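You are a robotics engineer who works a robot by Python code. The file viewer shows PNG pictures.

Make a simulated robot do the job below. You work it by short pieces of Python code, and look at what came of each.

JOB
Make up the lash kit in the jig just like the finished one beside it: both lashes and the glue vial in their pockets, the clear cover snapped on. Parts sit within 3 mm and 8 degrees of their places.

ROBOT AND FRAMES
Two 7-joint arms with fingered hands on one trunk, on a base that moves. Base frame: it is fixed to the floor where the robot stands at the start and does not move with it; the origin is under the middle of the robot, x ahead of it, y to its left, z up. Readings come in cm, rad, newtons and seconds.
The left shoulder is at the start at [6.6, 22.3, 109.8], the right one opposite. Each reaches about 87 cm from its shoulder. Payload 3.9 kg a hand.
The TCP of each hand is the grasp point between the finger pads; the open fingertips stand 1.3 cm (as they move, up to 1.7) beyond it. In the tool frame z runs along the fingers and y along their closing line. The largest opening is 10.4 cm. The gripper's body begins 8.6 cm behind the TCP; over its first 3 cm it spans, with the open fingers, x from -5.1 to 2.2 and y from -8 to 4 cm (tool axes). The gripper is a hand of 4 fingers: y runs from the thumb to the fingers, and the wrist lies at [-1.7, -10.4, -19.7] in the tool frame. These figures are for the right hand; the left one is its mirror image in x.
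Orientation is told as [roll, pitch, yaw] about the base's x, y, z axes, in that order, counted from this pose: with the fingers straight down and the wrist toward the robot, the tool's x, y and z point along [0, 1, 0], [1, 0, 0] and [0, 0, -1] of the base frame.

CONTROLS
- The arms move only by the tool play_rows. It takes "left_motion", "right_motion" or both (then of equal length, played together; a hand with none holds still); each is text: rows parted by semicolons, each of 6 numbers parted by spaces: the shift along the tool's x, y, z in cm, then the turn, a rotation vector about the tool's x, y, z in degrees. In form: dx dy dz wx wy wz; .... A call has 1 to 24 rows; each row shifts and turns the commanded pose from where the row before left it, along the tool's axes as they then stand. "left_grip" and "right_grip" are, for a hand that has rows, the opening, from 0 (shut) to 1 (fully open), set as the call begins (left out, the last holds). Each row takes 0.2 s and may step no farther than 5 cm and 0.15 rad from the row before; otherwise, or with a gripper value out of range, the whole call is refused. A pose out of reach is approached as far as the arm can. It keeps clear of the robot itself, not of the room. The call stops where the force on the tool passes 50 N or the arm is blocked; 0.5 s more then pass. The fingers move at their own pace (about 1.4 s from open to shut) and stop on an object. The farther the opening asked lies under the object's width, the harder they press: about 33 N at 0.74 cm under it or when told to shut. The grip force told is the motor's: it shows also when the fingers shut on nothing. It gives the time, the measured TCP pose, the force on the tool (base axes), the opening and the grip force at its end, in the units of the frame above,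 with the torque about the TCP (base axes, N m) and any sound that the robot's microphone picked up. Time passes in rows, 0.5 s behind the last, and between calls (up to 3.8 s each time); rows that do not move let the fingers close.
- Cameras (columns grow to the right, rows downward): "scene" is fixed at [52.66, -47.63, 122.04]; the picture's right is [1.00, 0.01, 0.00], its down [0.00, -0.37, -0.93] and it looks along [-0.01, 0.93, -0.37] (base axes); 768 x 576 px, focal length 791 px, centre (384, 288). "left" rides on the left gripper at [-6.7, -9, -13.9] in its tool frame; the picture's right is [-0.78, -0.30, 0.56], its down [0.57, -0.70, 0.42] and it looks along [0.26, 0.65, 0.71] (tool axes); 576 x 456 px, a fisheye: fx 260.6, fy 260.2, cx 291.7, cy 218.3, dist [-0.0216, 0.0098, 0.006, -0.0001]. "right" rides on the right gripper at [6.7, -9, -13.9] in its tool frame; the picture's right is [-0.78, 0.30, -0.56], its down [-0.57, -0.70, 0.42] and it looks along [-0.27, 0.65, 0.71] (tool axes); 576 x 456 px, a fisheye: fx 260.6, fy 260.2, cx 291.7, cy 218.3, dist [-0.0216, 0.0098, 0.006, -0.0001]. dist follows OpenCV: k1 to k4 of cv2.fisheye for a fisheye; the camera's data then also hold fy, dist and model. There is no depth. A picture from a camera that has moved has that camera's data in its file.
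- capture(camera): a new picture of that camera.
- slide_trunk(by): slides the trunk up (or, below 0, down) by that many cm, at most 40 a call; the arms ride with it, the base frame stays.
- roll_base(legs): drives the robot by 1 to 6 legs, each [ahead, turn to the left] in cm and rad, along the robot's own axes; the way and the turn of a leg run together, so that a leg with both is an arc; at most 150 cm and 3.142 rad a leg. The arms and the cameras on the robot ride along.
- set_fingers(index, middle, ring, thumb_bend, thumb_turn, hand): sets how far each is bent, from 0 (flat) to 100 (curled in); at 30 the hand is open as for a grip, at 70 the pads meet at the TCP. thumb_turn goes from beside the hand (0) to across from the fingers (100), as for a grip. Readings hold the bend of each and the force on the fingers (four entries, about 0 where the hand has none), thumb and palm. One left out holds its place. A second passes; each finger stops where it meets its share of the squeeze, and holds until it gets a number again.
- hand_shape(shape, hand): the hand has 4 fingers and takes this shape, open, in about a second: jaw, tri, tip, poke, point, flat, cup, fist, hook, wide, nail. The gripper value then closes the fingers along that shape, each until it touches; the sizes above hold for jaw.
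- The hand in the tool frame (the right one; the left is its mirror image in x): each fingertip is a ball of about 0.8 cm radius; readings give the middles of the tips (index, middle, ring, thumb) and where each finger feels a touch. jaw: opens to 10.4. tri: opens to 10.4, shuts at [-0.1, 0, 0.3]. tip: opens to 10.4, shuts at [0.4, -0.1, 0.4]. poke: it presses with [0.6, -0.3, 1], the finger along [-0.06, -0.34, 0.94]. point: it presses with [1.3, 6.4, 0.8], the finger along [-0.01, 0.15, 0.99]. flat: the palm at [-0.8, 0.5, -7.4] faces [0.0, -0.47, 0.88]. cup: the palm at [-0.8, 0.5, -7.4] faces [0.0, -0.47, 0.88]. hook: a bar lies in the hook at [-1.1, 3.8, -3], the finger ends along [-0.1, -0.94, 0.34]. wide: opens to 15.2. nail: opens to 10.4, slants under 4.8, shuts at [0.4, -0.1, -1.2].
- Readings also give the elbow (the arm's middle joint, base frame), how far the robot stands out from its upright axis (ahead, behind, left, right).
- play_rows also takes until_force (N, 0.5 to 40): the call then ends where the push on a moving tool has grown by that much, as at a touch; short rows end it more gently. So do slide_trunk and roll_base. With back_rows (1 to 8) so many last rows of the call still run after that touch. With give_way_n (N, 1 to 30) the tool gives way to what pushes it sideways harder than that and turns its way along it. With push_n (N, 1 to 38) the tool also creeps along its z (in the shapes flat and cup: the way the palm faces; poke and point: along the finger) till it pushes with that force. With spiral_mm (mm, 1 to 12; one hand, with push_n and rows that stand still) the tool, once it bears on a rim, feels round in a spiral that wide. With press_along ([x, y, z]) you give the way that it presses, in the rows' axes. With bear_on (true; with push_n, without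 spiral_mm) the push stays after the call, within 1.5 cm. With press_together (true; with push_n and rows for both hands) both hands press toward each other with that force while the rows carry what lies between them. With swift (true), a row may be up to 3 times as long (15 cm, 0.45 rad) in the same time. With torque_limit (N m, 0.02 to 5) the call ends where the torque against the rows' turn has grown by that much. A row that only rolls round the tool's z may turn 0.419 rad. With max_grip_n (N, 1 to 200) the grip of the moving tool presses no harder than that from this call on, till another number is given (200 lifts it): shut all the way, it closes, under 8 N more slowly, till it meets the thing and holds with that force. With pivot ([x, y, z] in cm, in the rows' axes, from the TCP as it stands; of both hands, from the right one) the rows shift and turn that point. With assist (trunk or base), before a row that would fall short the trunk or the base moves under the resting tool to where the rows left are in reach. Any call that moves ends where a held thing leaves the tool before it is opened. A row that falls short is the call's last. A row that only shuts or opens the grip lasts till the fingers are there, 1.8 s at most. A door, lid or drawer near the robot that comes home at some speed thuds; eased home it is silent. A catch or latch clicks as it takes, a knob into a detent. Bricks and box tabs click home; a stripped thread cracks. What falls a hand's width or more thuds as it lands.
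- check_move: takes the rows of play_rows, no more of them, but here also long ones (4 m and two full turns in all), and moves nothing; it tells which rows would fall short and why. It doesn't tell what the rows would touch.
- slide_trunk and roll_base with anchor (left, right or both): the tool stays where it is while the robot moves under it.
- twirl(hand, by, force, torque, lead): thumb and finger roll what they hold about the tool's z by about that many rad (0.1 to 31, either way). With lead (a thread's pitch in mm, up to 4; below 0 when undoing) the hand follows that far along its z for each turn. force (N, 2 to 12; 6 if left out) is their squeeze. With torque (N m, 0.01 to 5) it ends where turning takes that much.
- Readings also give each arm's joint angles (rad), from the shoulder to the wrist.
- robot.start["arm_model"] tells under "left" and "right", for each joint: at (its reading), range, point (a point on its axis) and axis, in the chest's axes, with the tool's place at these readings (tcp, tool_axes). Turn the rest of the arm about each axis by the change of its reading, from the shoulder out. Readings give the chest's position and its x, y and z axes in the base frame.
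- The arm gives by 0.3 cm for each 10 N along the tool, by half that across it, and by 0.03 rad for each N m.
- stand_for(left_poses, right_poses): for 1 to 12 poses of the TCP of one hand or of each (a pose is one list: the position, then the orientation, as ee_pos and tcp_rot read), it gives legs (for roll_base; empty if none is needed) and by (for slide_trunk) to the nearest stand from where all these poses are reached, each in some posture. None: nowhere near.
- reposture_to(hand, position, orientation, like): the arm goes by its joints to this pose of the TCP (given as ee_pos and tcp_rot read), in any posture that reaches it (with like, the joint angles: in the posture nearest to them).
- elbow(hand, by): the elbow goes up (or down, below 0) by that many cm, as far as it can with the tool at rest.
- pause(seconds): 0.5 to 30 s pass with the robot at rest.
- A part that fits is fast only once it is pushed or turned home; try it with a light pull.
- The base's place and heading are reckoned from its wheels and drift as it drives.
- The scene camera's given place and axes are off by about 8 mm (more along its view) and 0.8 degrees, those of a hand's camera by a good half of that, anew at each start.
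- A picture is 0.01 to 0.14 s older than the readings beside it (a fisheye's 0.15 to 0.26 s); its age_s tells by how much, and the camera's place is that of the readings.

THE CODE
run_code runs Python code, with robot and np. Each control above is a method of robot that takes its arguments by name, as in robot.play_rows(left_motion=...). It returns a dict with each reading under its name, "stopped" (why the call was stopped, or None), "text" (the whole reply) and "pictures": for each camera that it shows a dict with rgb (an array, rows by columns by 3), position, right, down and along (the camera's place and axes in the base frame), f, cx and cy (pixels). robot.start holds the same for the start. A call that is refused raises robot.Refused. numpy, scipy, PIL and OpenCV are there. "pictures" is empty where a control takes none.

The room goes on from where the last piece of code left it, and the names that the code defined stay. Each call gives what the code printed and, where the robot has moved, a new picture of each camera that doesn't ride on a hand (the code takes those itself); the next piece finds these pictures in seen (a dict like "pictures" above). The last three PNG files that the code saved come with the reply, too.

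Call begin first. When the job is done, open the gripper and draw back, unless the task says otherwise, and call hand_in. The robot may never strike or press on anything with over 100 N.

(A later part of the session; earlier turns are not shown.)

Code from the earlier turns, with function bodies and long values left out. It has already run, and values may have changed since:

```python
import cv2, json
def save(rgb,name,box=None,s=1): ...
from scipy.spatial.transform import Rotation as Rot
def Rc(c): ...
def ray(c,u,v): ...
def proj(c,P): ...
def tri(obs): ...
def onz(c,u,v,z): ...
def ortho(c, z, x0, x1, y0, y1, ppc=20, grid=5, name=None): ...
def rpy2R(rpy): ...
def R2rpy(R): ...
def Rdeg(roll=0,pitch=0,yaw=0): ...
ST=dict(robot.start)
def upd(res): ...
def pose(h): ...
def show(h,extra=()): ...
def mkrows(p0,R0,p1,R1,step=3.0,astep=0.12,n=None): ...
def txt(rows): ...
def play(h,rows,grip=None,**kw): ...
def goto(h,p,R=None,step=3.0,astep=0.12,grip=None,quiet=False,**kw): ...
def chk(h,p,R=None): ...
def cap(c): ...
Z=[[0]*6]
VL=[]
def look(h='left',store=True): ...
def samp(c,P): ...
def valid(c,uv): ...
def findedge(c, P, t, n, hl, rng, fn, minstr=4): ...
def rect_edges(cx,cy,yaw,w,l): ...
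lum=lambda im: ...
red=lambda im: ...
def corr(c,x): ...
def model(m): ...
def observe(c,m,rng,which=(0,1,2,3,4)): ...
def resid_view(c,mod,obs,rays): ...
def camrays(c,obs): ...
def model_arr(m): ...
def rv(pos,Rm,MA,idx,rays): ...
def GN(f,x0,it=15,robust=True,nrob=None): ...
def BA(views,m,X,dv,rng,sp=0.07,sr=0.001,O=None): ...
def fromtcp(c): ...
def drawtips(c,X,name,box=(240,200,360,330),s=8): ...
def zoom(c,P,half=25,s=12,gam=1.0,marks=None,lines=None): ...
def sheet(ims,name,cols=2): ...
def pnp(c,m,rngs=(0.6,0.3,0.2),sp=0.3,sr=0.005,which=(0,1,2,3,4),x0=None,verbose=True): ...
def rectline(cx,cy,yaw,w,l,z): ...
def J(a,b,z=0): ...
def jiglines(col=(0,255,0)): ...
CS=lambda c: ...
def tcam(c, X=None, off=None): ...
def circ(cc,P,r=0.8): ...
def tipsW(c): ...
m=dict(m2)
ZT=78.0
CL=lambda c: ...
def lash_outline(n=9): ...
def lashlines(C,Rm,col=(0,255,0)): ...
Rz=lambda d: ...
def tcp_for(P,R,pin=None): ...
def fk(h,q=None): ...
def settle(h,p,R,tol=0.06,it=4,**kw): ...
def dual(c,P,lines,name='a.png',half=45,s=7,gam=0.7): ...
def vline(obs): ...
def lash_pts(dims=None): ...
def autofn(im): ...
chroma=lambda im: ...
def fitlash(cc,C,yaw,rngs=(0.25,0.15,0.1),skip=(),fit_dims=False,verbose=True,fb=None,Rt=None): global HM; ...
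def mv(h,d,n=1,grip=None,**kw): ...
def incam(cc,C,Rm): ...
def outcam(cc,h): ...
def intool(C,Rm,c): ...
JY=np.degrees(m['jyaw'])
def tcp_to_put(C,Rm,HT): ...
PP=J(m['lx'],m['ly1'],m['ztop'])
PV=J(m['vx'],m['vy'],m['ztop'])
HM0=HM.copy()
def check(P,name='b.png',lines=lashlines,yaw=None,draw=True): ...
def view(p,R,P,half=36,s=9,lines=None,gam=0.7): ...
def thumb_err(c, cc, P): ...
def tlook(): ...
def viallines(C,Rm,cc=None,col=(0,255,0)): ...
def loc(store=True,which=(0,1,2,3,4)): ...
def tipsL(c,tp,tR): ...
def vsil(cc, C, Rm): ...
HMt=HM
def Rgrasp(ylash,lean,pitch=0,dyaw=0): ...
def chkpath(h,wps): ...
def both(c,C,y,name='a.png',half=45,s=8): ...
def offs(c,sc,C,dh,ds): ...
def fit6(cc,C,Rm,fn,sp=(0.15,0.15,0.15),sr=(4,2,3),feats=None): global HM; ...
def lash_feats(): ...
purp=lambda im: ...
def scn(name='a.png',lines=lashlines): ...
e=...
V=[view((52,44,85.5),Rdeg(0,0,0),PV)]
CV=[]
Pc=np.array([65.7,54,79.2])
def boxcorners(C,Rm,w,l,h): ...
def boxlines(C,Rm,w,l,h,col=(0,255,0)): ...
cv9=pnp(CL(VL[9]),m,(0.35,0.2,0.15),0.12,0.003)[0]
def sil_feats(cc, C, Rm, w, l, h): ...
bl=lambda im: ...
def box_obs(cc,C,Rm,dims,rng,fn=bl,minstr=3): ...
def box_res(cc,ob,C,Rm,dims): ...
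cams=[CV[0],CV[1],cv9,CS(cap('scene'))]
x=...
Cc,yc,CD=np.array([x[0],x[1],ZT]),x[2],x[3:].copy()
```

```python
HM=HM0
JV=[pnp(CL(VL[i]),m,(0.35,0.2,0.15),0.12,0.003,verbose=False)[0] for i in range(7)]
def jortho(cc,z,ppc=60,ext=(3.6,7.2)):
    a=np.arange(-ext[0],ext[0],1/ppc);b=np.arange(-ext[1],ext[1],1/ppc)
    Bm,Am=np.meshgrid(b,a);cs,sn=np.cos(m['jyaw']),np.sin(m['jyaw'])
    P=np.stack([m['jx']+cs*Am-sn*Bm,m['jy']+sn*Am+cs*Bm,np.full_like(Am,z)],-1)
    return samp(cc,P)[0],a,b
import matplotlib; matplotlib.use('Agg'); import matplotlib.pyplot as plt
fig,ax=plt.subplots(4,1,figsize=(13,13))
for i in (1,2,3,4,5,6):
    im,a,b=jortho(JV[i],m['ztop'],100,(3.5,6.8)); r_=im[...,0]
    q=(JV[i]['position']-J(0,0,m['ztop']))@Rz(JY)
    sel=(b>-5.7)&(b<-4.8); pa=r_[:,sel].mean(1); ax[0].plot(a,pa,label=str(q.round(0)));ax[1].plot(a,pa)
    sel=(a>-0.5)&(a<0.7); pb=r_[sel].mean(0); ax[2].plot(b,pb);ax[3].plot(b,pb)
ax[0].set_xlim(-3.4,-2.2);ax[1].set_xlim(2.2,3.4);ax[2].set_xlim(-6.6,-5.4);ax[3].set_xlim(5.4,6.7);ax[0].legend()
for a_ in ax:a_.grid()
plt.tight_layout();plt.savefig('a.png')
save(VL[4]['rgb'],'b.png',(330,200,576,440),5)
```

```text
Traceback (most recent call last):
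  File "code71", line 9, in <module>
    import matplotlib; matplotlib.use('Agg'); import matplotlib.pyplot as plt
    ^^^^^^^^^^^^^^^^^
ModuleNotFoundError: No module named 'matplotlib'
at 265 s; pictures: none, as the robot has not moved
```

```python
def jpatch(cc,z,a0,a1,b0,b1,ppc=150,gam=0.8):
    a=np.arange(a0,a1,1/ppc);b=np.arange(b1,b0,-1/ppc);Am,Bm=np.meshgrid(a,b);cs,sn=np.cos(m['jyaw']),np.sin(m['jyaw'])
    P=np.stack([m['jx']+cs*Am-sn*Bm,m['jy']+sn*Am+cs*Bm,np.full_like(Am,z)],-1)
    im=np.clip(255*(np.clip(samp(cc,P)[0],0,255)/255)**gam,0,255).astype(np.uint8).copy()
    for v in np.arange(np.ceil(a0*10),a1*10):
        u=int((v/10-a0)*ppc);cv2.line(im,(u,0),(u,12 if v%5==0 else 5),(0,255,255),1)
        if v%5==0: cv2.putText(im,'%.1f'%(v/10),(u-14,26),0,0.4,(0,255,255),1)
    for v in np.arange(np.ceil(b0*10),b1*10):
        u=int((b1-v/10)*ppc);cv2.line(im,(0,u),(12 if v%5==0 else 5,u),(0,255,255),1)
        if v%5==0: cv2.putText(im,'%.1f'%(v/10),(14,u+4),0,0.4,(0,255,255),1)
    return im
ims=[]
for i in (1,3,4,5):
    print((JV[i]['position']-J(0,0,m['ztop']))@Rz(JY))
    for a0,b0 in ((-3.7,-6.9),(1.7,-6.9),(-3.7,5.0),(1.7,5.0)): ims.append(jpatch(JV[i],m['ztop'],a0,a0+2,b0,b0+2,160))
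sheet(ims,'a.png',4)
# edge fit of the boss top from views where the edge is a silhouette
res_={}
for cc in JV:
    q=(cc['position']-J(0,0,m['ztop']))@Rz(JY)
    for nm,(a,b),n,t,fr in (('+x',(2.68,0.1),(1,0),(0,1),(-5,-1,0,1,5)),('-x',(-2.68,0.1),(-1,0),(0,1),(-5,-3,3,5)),('+y',(0,6.05),(0,1),(1,0),(-2,-1,0,1,2)),('-y',(0,-5.85),(0,-1),(1,0),(-2,-1,0,1,2))):
        n3=Rz(JY)@[*n,0];t3=Rz(JY)@[*t,0];v=[]
        for f_ in fr:
            r_=findedge(cc,J(a,b,m['ztop'])+t3*f_,t3,n3,0.4,0.25,lambda im:-im[...,0],3)
            if r_: v.append(np.dot((a,b),n)+r_[0])
        if v: print(nm,'cam out by %.1f'%(q[:2]@n-abs(np.dot((a,b),n))),np.array(v))
```

```text
[-1.54  0.7  18.48]
[-5.25 -2.74 20.03]
[-5.07 -5.08 18.2 ]
[ 0.97 -8.3  18.86]
+x cam out by -4.3 [2.79 2.81 2.8  2.8  2.81]
-x cam out by -1.0 [2.68 2.68 2.87 2.87]
+y cam out by -2.5 [6.28 6.28 6.28]
-y cam out by -9.4 [6.03 6.02 6.03 6.02 6.02]
+x cam out by -4.2 [2.8 2.8 2.8 2.8 2.8]
-x cam out by -1.1 [2.69 2.68 2.87 2.87]
+y cam out by -5.4 [6.22 6.23 6.22 6.23 6.23]
-y cam out by -6.5 [6.03 6.03 6.02 6.03 6.03]
+x cam out by -5.5 [2.77 2.75 2.79 2.75]
-x cam out by 0.1 [2.9  2.9  2.89 2.89]
+y cam out by -12.9 [6.18]
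-y cam out by 1.0 [5.95 5.95 5.95 5.98 5.96]
+x cam out by -7.9 [2.74 2.73 2.73 2.73 2.73]
-x cam out by 2.6 [2.68]
+y cam out by -8.8 [6.18 6.19 6.19 6.18 6.19]
+x cam out by -7.7 [2.72 2.72 2.72 2.72 2.72]
-x cam out by 2.4 [2.67 2.67]
+y cam out by -11.1 [6.17 6.17 6.17 6.17 6.18]
-y cam out by -0.8 [5.96 5.96 5.96 5.95 5.95]
+x cam out by -1.7 [2.87 2.86 2.86 2.86 2.85]
-x cam out by -3.6 [2.8  2.79 2.79 2.79]
+y cam out by -14.4 [6.17 6.17 6.18 6.18 6.18]
-y cam out by 2.5 [5.93 5.93 5.93 5.93 5.93]
+x cam out by 0.4 [2.91]
-x cam out by -5.7 [2.75 2.76 2.76 2.76]
+y cam out by -5.6 [6.24 6.24 6.24 6.24 6.24]
-y cam out by -6.3 [6.06 6.04 6.05 6.06 6.05]
at 265 s; pictures: a.png
```

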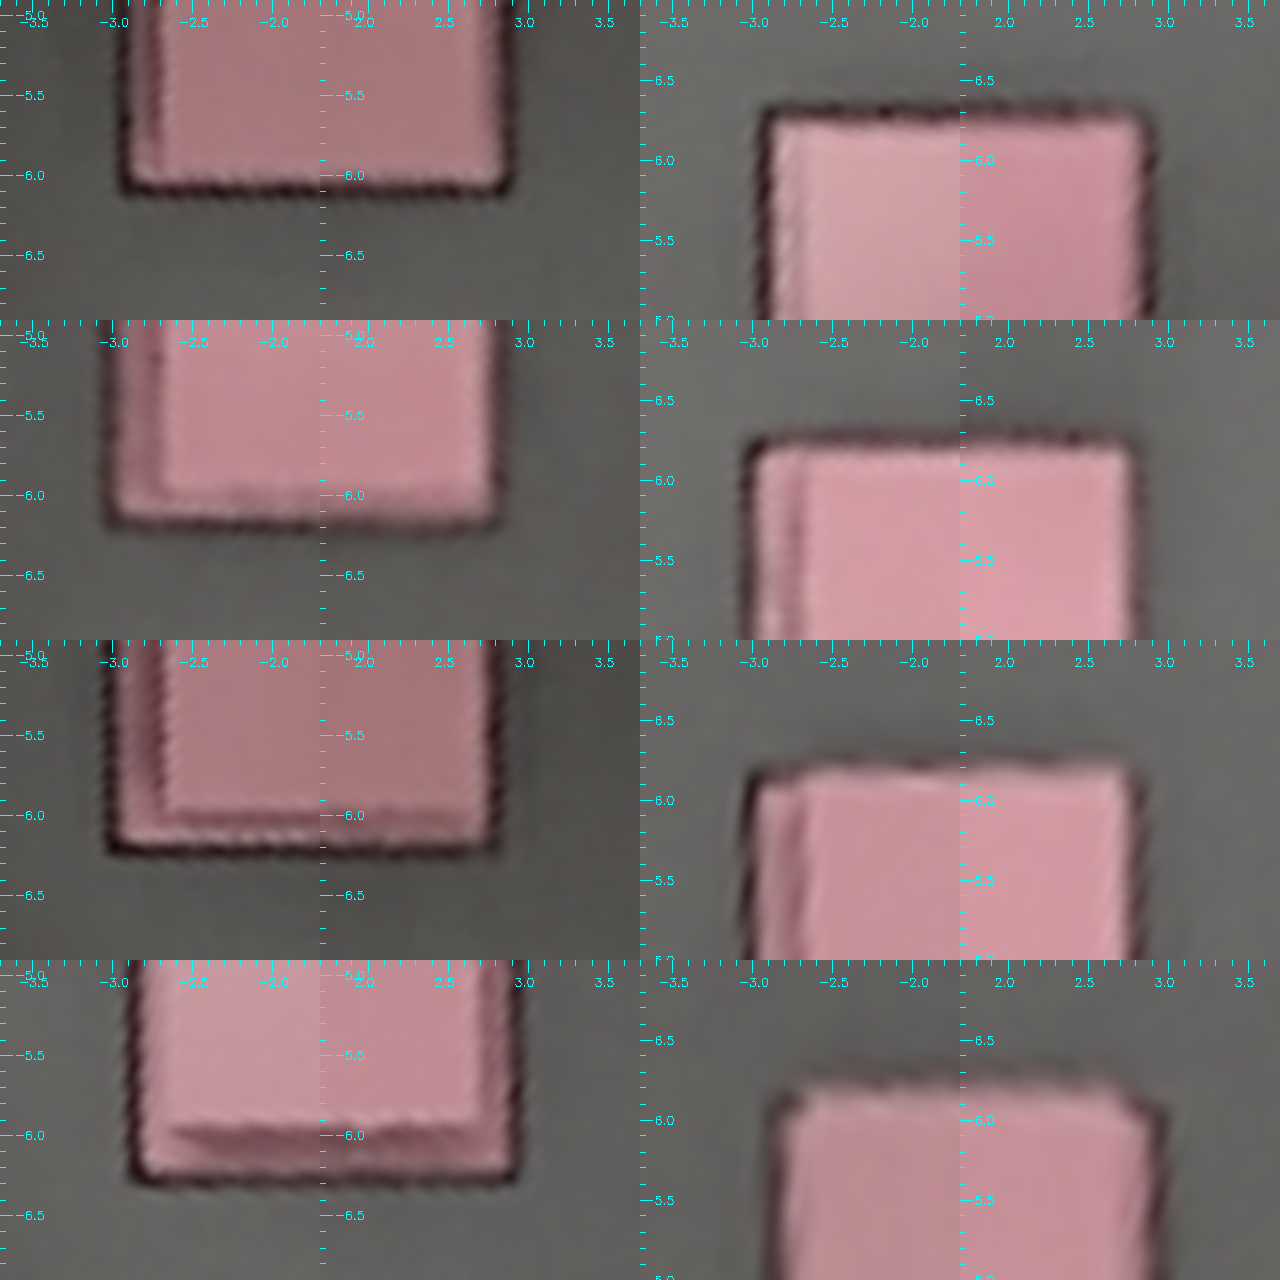

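```python
PB=J(0.015,0.115,m['ztop'])
goto('left',(63,54,92),Rdeg(0,0,20))
upd(robot.hand_shape(shape='tri',hand='left'))
for g in (0.55,0.7):
    play('left',Z*2,grip=g); show('left',['fingertips','bend'])
for yw_ in (92,-88):
    print(yw_,chkpath('left',[((65.6,54.5,88),Rdeg(0,0,yw_)),((65.6,54.5,79.8),Rdeg(0,0,yw_))]))
show('left',['elbow','joint angles'])
```

```text
left t 266.7 pos [62.95, 54.1, 92.06] rot [ 0.   0.1 19.9] F [-0.1, -0.2, -0.5] w 3.8 gf 0.1 stop None
left t 269.6 pos [62.98, 54.08, 92.05] rot [ 0.   0.1 19.9] F [-0.4, 0.3, -0.2] w 5.73 gf 0.2 stop None
    fingertips [[-1.01, 3.72, 0.43], [1.1, 3.59, 0.37], [2.98, -0.74, -5.42], [-0.01, -3.68, 0.32]]
    bend [48.0, 48.0, 95.0, 48.0, 100.0]
left t 270.6 pos [62.98, 54.08, 92.05] rot [ 0.   0.1 19.9] F [-0.5, -0.4, 0.7] w 7.33 gf 0.0 stop None
    fingertips [[-1.11, 4.28, 0.42], [1.09, 4.47, 0.33], [2.98, -0.74, -5.42], [-0.01, -4.52, 0.33]]
    bend [42.0, 42.0, 95.0, 42.0, 99.0]
92 every row is in reach
-88 left hand would fall short: row 9, 10, 11, 12, 13, 14, 16 (row 9: the arm is stretched; short by 0.2 cm and 0.07 rad; no clear posture reaches the last pose from here; it does with the base 20.0 cm ahead and 0.0 to the left; with assist the robot looks for a place from which the rows are in reach)
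left t 270.6 pos [62.98, 54.08, 92.05] rot [ 0.   0.1 19.9] F [-0.5, -0.4, 0.7] w 7.33 gf 0.0 stop None
    elbow [17.66, 49.36, 107.75]
    joint angles [0.564, 1.421, -0.476, 1.517, 1.133, -1.077, 0.606]
at 271 s; pictures: scene
```

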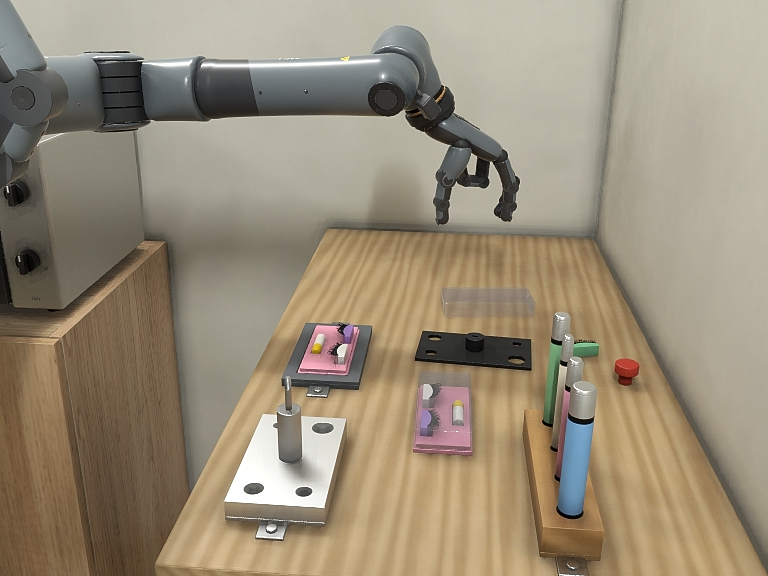

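```python
yc=92.1; CD=np.array([5.76,12.4,2.1]); Rcv=Rdeg(0,0,yc)
goto('left',(65.6,54.5,88),Rcv,step=2,astep=0.1); show('left',['elbow','joint angles'])
goto('left',(65.6,54.5,83),Rcv,step=1.5); show('left',['elbow','joint angles'])
HM=HM0.copy(); cv2.fillPoly(HM,[np.array([(215,150),(265,160),(300,195),(300,232),(250,260)],np.int32),np.array([(255,285),(330,305),(330,350),(230,360)],np.int32)],1); HMc=HM
c=look(); cc=CL(c)
def fitbox2(cc,C,y,dims,rngs=(0.5,0.3,0.2)):
    x=np.array([C[0],C[1],y]);z=C[2]
    for rng in rngs:
        o=box_obs(cc,np.array([x[0],x[1],z]),Rz(x[2]),dims,rng)
        x,r,sd=GN(lambda x:np.array(box_res(cc,o,np.array([x[0],x[1],z]),Rz(x[2]),dims)),x)
    print('box',x,len(o),'med px',np.median(np.abs(r))*.4);return np.array([x[0],x[1],z]),x[2]
Cc,yc=fitbox2(cc,Cc,yc,CD)
sheet([zoom(cc,Cc+[2,0,1],120,5,0.8,lines=boxlines(Cc,Rz(yc),*CD))],'a.png',1)
```

```text
left t 273.8 pos [65.73, 54.32, 88.13] rot [ 0.2  0.  92.1] F [-0.1, 0.3, 0.2] w 7.33 gf 0.1 stop None
left t 273.8 pos [65.73, 54.32, 88.13] rot [ 0.2  0.  92.1] F [-0.1, 0.3, 0.2] w 7.33 gf 0.1 stop None
    elbow [29.79, 41.03, 104.36]
    joint angles [0.963, 0.96, -0.749, 1.007, 0.614, -1.703, 1.695]
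left t 275.1 pos [65.51, 54.83, 82.76] rot [ 0.  -0.1 92.4] F [0.4, 0.8, -0.8] w 7.33 gf 0.1 stop None
left t 275.1 pos [65.51, 54.83, 82.76] rot [ 0.  -0.1 92.4] F [0.4, 0.8, -0.8] w 7.33 gf 0.1 stop None
    elbow [29.23, 40.47, 101.88]
    joint angles [0.901, 0.915, -0.759, 0.956, 0.588, -1.611, 1.737]
box [65.81 54.37 91.9 ] 13 med px 0.14895196719900972
at 276 s; pictures: scene, a.png
```

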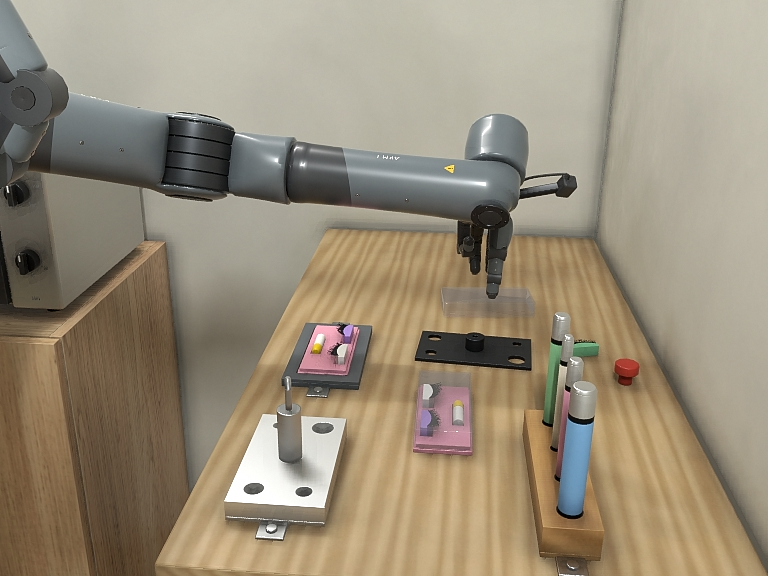

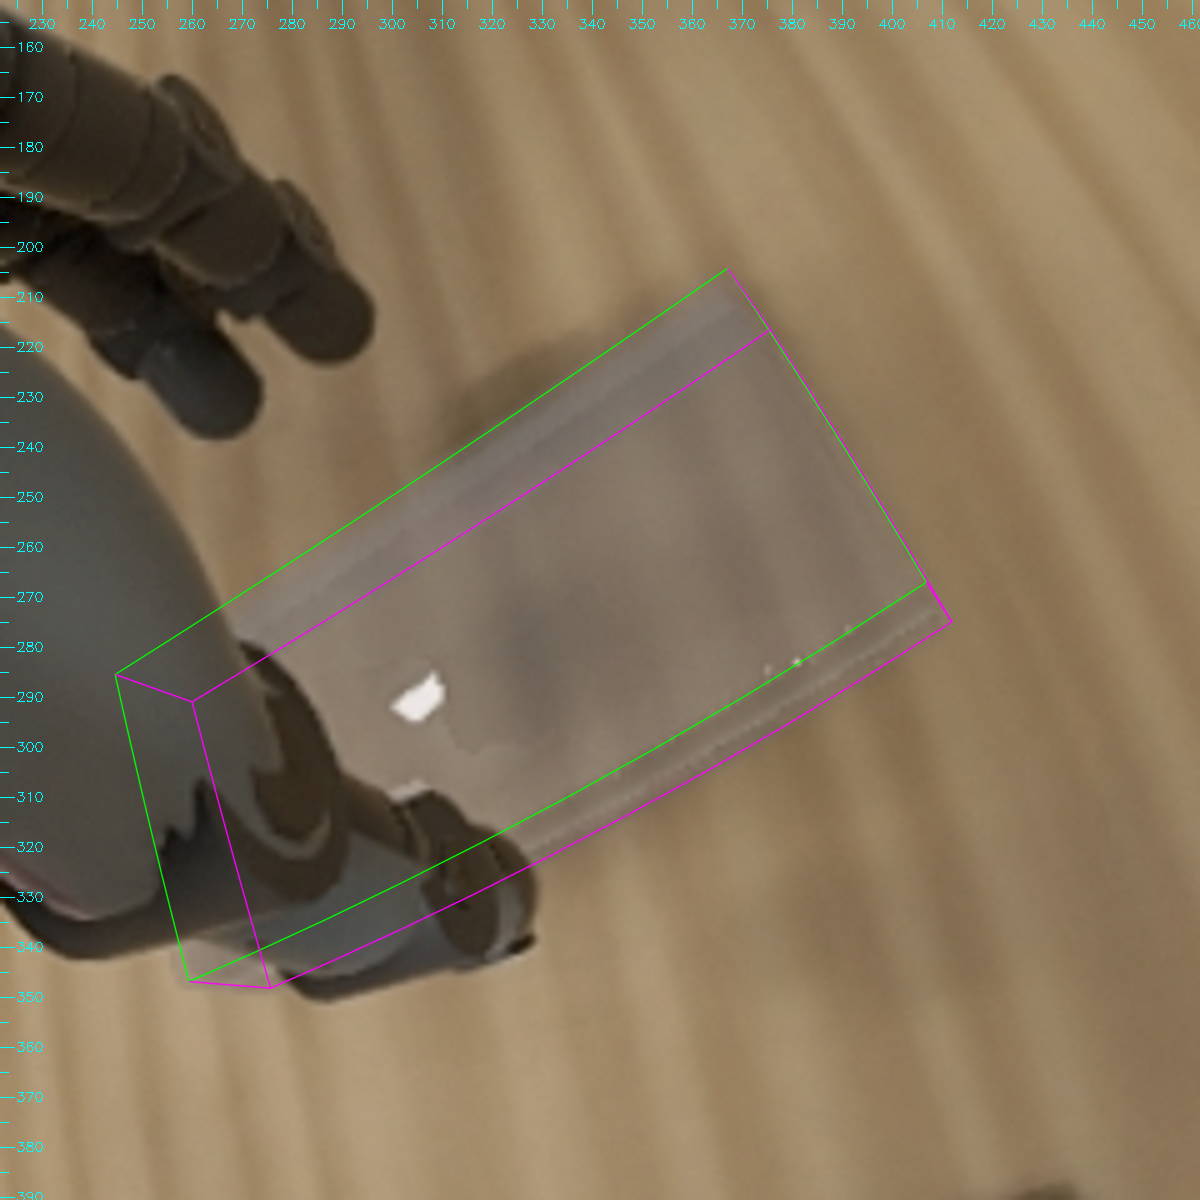

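```python
Rcv=Rdeg(0,0,yc)
settle('left',np.array([65.75,54.40,81.0]),Rcv,tol=0.12,until_force=3)
res=mv('left',(0,0,-2.0),20,until_force=2.2); show('left',['finger forces','touch']); ztouch=ST['left_ee_pos'][2]
ct=look(); cc=CL(ct); tp,tR=pose('left')
zt_loc=tp[2]-1.32; Ct,yt=fitbox2(cc,np.array([Cc[0],Cc[1],zt_loc]),yc,CD); print('cover in tool',(Ct-tp)@tR)
d=(Ct-tp); mv('left',(d[0]*0.8,d[1]*0.8,0.52),3)
res=play('left',Z*4,grip=0.0,max_grip_n=8); res=play('left',Z*3); c0=look(); show('left',['fingertips','finger forces','touch','mean force'])
cc0=CL(c0); Ch,yh=fitbox2(cc0,Ct,yt,CD)
sheet([zoom(cc0,Ch+[2,0,1],120,5,0.8,lines=boxlines(Ch,Rz(yh),*CD))],'a.png',1)
save(cap('scene')['rgb'],'b.png',(420,240,560,340),8)
```

```text
left t 276.8 pos [65.72, 54.36, 80.97] rot [-0.1  0.  91.8] F [-0.1, 0.5, -1.1] w 7.33 gf 0.0 stop None
left t 281.4 pos [65.66, 54.37, 79.23] rot [-0.1  0.  91.8] F [-0.1, -0.5, 0.4] w 7.34 gf 0.1 stop stopped in row 20 (left hand): the force on the tool changed by as much as was asked; the commanded pose now lies on the row's line, as far along as the tool got
    finger forces [0.0, 0.5, 0.0, 0.0, 0.1, 0.0]
    touch [None, [1.07, 4.51, 1.32], None, None]
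box [65.61 54.45 92.4 ] 10 med px 0.10592563112305264
cover in tool [0.05 0.08 1.32]
left t 286.2 pos [65.7, 54.51, 79.81] rot [-0.1  0.  91.8] F [-0.1, -1.5, 1.1] w 5.19 gf 8.1 stop None
    fingertips [[-0.97, 3.33, 0.4], [1.05, 3.29, 0.4], [3.06, -0.52, -6.41], [0.04, -3.66, 0.33]]
    finger forces [3.4, 4.4, 0.0, 0.0, 7.8, 0.0]
    touch [[-0.99, 2.69, 0.39], [1.06, 2.71, 0.39], None, [-0.05, -3.06, 0.34]]
    mean force [-0.06, 0.11, 0.37]
box [65.67 54.44 92.68] 10 med px 0.0916495277849987
at 286 s; pictures: scene, a.png, b.png
```

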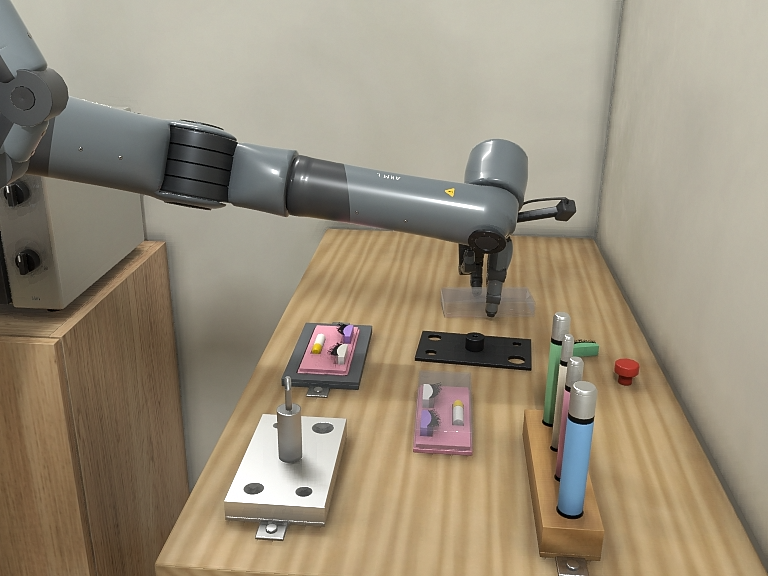

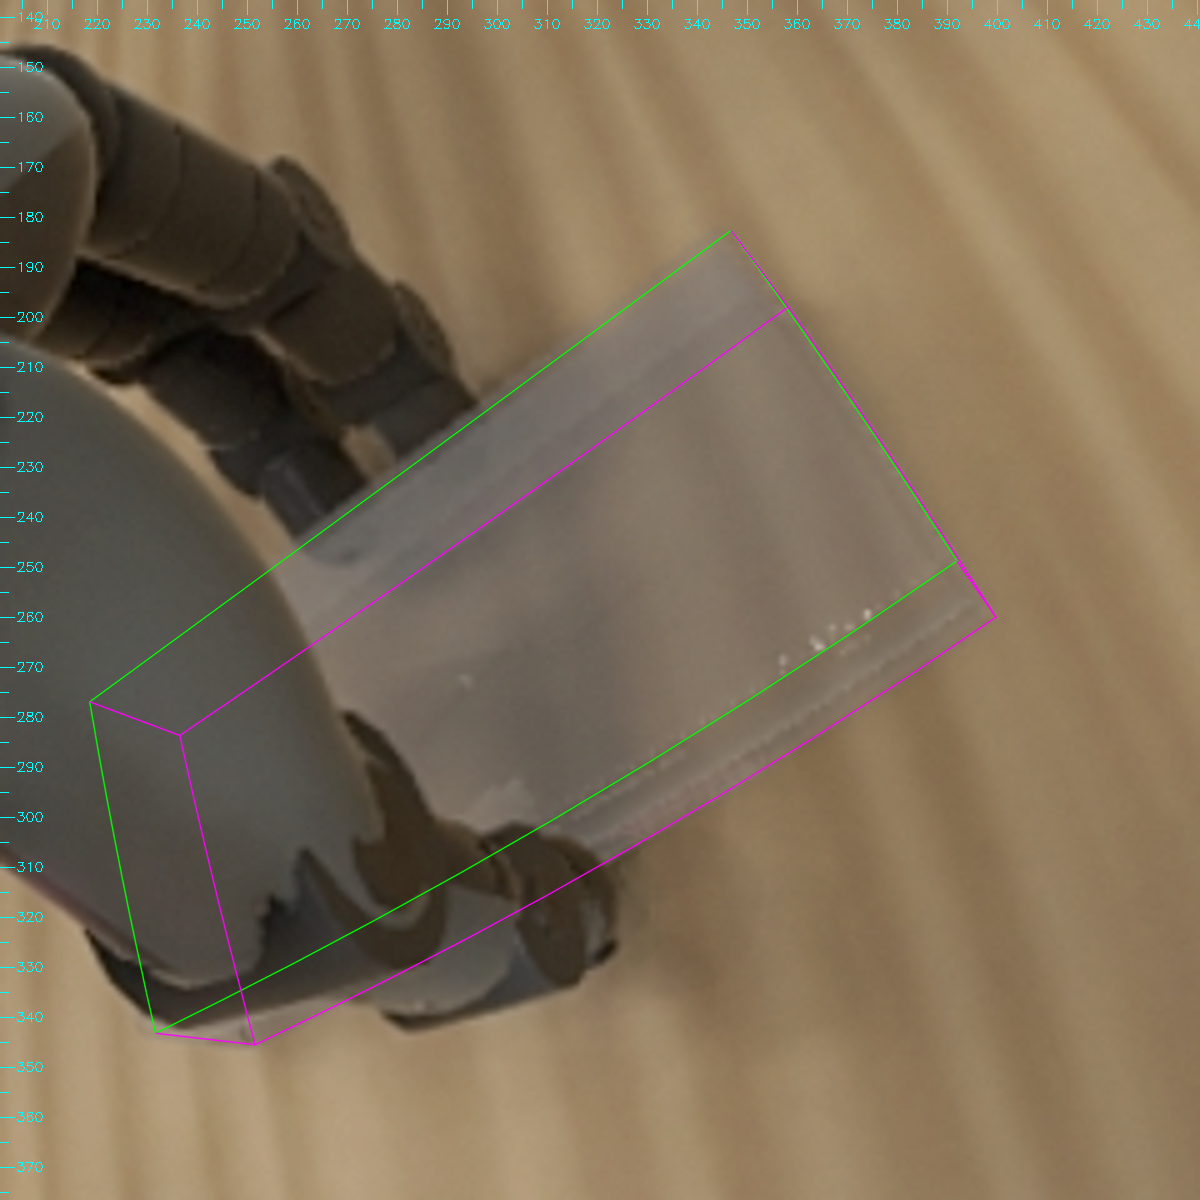

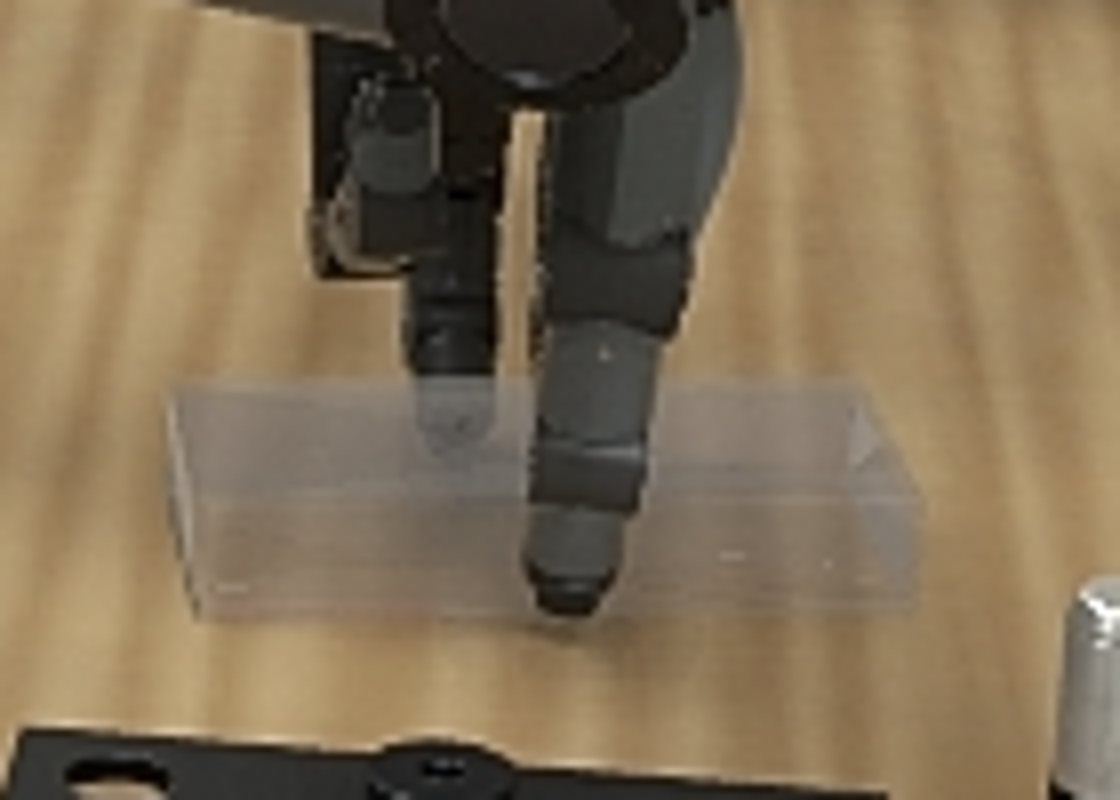

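```python
HELD=incam(cc0,Ch,Rz(yh)); HT=intool(Ch,Rz(yh),c0); print(HT[0],np.degrees(Rot.from_matrix(HT[1]).as_rotvec()))
mv('left',(0,0,2),4); mv('left',(0,0,6),4); show('left',['finger forces'])
p,R=tcp_to_put(PB+[0,0,7],Rz(JY),HT)
pm=np.array([57,48,89.]); Rm_=Rdeg(0,0,40)
print(chkpath('left',[(pm,Rm_),(p,R),(p-[0,0,7.4],R)]))
goto('left',pm,Rm_,step=1.5,astep=0.08); show('left',['finger forces','elbow','joint angles'])
goto('left',p,R,step=1.5,astep=0.08); show('left',['finger forces','elbow','joint angles'])
p,R=tcp_to_put(PB+[0,0,3.5],Rz(JY),HT); goto('left',p,R,step=1.0)
c=look(); save(c['rgb'],'a.png',s=2)
save(cap('scene')['rgb'],'b.png',(270,260,400,400),8)
```

```text
[ 0.04 -0.07  1.9 ] [-128.18 -126.32    0.06]
left t 288.6 pos [65.74, 54.46, 87.81] rot [-0.1  0.  91.8] F [-0.6, 0.2, -0.8] w 5.19 gf 7.8 stop None
    finger forces [3.4, 4.5, 0.0, 0.0, 7.8, 0.0]
every row is in reach
left t 291.4 pos [56.97, 47.84, 89.11] rot [-0.3  0.1 39.9] F [0.7, -0.1, -0.7] w 5.18 gf 8.0 stop None
left t 291.4 pos [56.97, 47.84, 89.11] rot [-0.3  0.1 39.9] F [0.7, -0.1, -0.7] w 5.18 gf 8.0 stop None
    finger forces [3.3, 4.4, 0.0, 0.0, 7.7, 0.1]
    elbow [13.45, 50.71, 108.88]
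    joint angles [0.318, 1.532, -0.415, 1.927, 0.892, -1.246, 1.297]
left t 294.1 pos [45.04, 38.53, 88.34] rot [ 0.3 -0.1 -4.4] F [0.8, -0.4, -0.1] w 5.18 gf 8.2 stop None
left t 294.1 pos [45.04, 38.53, 88.34] rot [ 0.3 -0.1 -4.4] F [0.8, -0.4, -0.1] w 5.18 gf 8.2 stop None
    finger forces [3.2, 4.4, 0.0, 0.0, 7.8, 0.0]
    elbow [0.95, 50.39, 107.78]
    joint angles [-0.648, 1.408, 0.483, 2.372, 1.086, -0.965, 0.569]
left t 295.4 pos [44.82, 38.14, 84.57] rot [-0.2 -0.1 -4.4] F [-0.7, -0.4, -0.3] w 5.18 gf 8.2 stop None
at 296 s; pictures: scene, a.png, b.png
```

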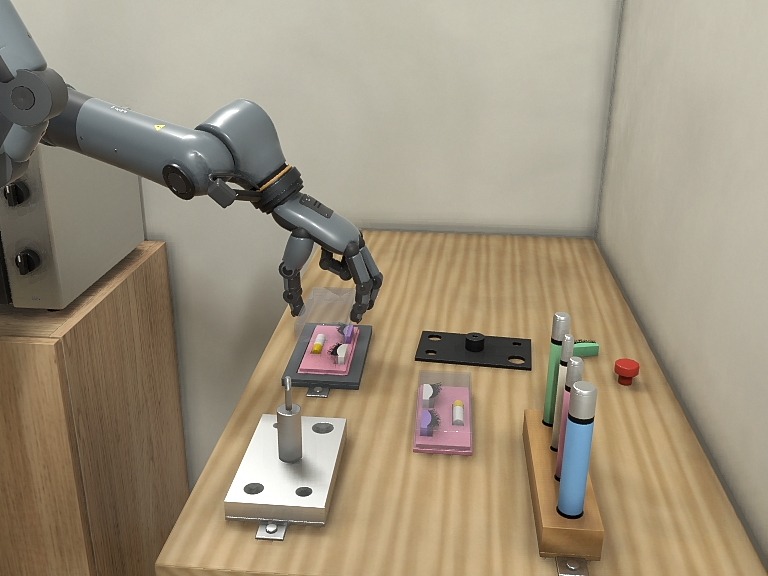

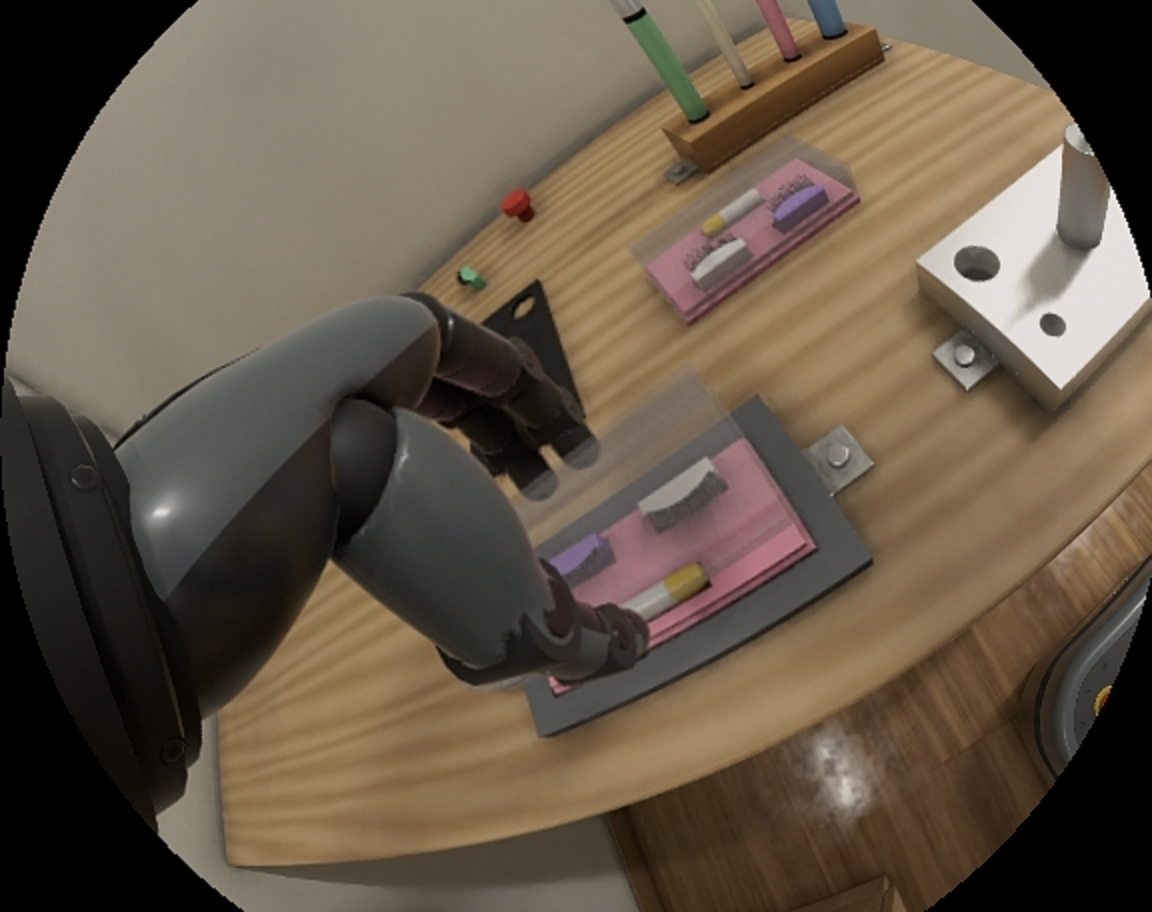

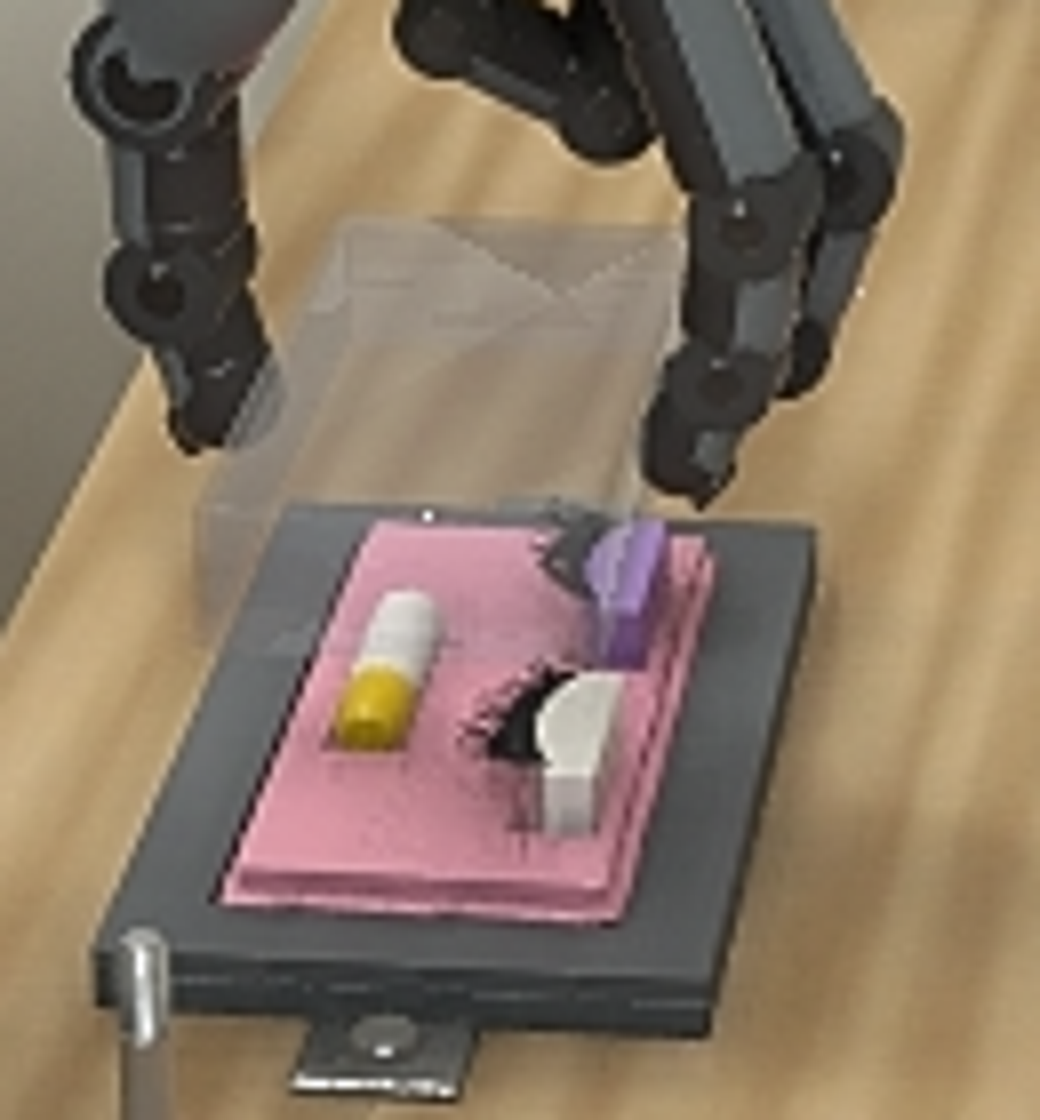

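```python
CD=np.array([5.78,12.48,2.1]); TC=(0.01,0.10); PB=J(*TC,m['ztop']); RJ=Rz(JY)
HM=HM0.copy(); cv2.fillPoly(HM,[np.array([(215,150),(265,160),(300,195),(300,238),(275,255),(250,260)],np.int32),np.array([(255,280),(328,300),(328,345),(215,350)],np.int32)],1); HMc=HM
Ch,yh=fitbox2(cc0,Ch,yh,CD); HELD=incam(cc0,Ch,Rz(yh)); HT=intool(Ch,Rz(yh),c0); print(HT[0])
def tray_feats(cc):
    q=(cc['position']-PB)@RJ;F=[]
    for ax,s_ in((0,1),(0,-1),(1,1),(1,-1)):
        n=np.zeros(3);n[ax]=s_;t=np.zeros(3);t[1-ax]=1;hb=(2.70,6.06)[ax];hl=(2.895,6.255)[ax]
        inside=hb-q[ax]*s_; hid=inside/q[2]*0.4>0.26; vis=inside/q[2]*0.4<0.12
        if not(hid or vis): continue
        for f in (np.linspace(-5.5,5.5,15) if ax==0 else np.linspace(-2.2,2.2,7)):
            P=n*(hb if hid else hl)+t*f+[0,0,0 if hid else -0.4]
            if ax==0 and s_>0 and 0.6<abs(f)<5.3: continue
            F.append((PB+RJ@P,RJ@t,RJ@n))
    return F
def pnp_tray(c,sp=0.15,sr=0.002,rngs=(0.35,0.2,0.12),x0=None,plate=True):
    x=np.zeros(6) if x0 is None else x0.copy();MA=model_arr(m)
    for rng in rngs:
        cc=corr(c,x);ob=[]
        for P,t,n in tray_feats(cc):
            r_=findedge(cc,P,t,n,0.3,rng,lambda im:-(im[...,0]-0.5*im[...,1])*2,6)
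            if r_: ob.append((P,t,Rc(cc).T@ray(cc,*proj(cc,P+n*r_[0]))[1]))
        o=observe(cc,m,rng+0.1,(4,)) if plate else []
        ry=camrays(cc,o);ix=np.array([[a,b,int(k)] for a,b,k,_ in o]).reshape(-1,3)
        Pa=np.array([a[0] for a in ob]);Ta=np.array([a[1] for a in ob]);Da=np.array([a[2] for a in ob])
        def f(x):
            cc=corr(c,x);N=np.cross(Pa-cc['position'],Ta);N/=np.linalg.norm(N,axis=1)[:,None]
            r=[(N*(Da@Rc(cc).T)).sum(1)*c['f']/0.25]
            if len(o): r.append(rv(cc['position'],Rc(cc),MA,ix,ry)*c['f']/260/0.7)
            return np.r_[np.concatenate(r),x/np.array([sp]*3+[sr]*3)]
        x,r,sd=GN(f,x,nrob=len(ob)+len(o))
    print('tray pnp n',len(ob),len(o),'med %.2f'%(np.median(np.abs(r[:len(ob)]))*.25),x[:3],np.degrees(x[3:]))
    return corr(c,x),x
def traylines(): return [(rectline(PB[0],PB[1],m['jyaw'],5.40,12.12,m['ztop']),(0,255,255)),(rectline(PB[0],PB[1],m['jyaw'],5.79,12.51,m['ztop']-0.4),(255,255,0))]
def ccheck(draw=True):
    c=look(); cc,x=pnp_tray(CL(c)); C1,R1=outcam(cc,HELD); e=(C1-PB)@RJ; ea=np.degrees(Rot.from_matrix(RJ.T@R1).as_rotvec())
    print('cover - tray',e,'ang',ea,'| tcp',c['tp'],'ff',ST['left_finger forces'],'mF',ST.get('left_mean force'))
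    if draw:
        sc,_=pnp_tray(CS(cap('scene')),0.1,0.001,plate=False)
        L=boxlines(C1,R1,*CD)
        sheet([zoom(cc,C1+RJ@[-0.5,-3,0.5],70,9,0.8,lines=L+traylines())],'a.png',1)
        sheet([zoom(sc,C1+[0,0,0.6],48,7,0.8,lines=L+traylines()),zoom(sc,C1+[0,0,0.6],48,7,0.8)],'b.png')
        sheet([zoom(cc,C1+RJ@[-0.5,-3,0.5],70,9,0.8)],'c.png',1)
    return c,cc,e,ea
c,cc,e,ea=ccheck()
```

```text
box [65.63 54.45 92.61] 10 med px 0.15794658225959168
[ 0.08 -0.06  1.9 ]
tray pnp n 15 6 med 0.06 [-0.01  0.16  0.04] [0.01 0.04 0.08]
cover - tray [-0.16 -0.03  3.19] ang [-0.27 -0.19  0.06] | tcp [44.81 38.15 84.58] ff [3.4, 4.4, 0.0, 0.0, 7.7, 0.1] mF [-0.29, -0.01, -0.37]
tray pnp n 15 0 med 0.16 [-0.03 -0.08  0.06] [-0.01 -0.01  0.01]
at 296 s; pictures: scene, a.png, b.png, c.png
```

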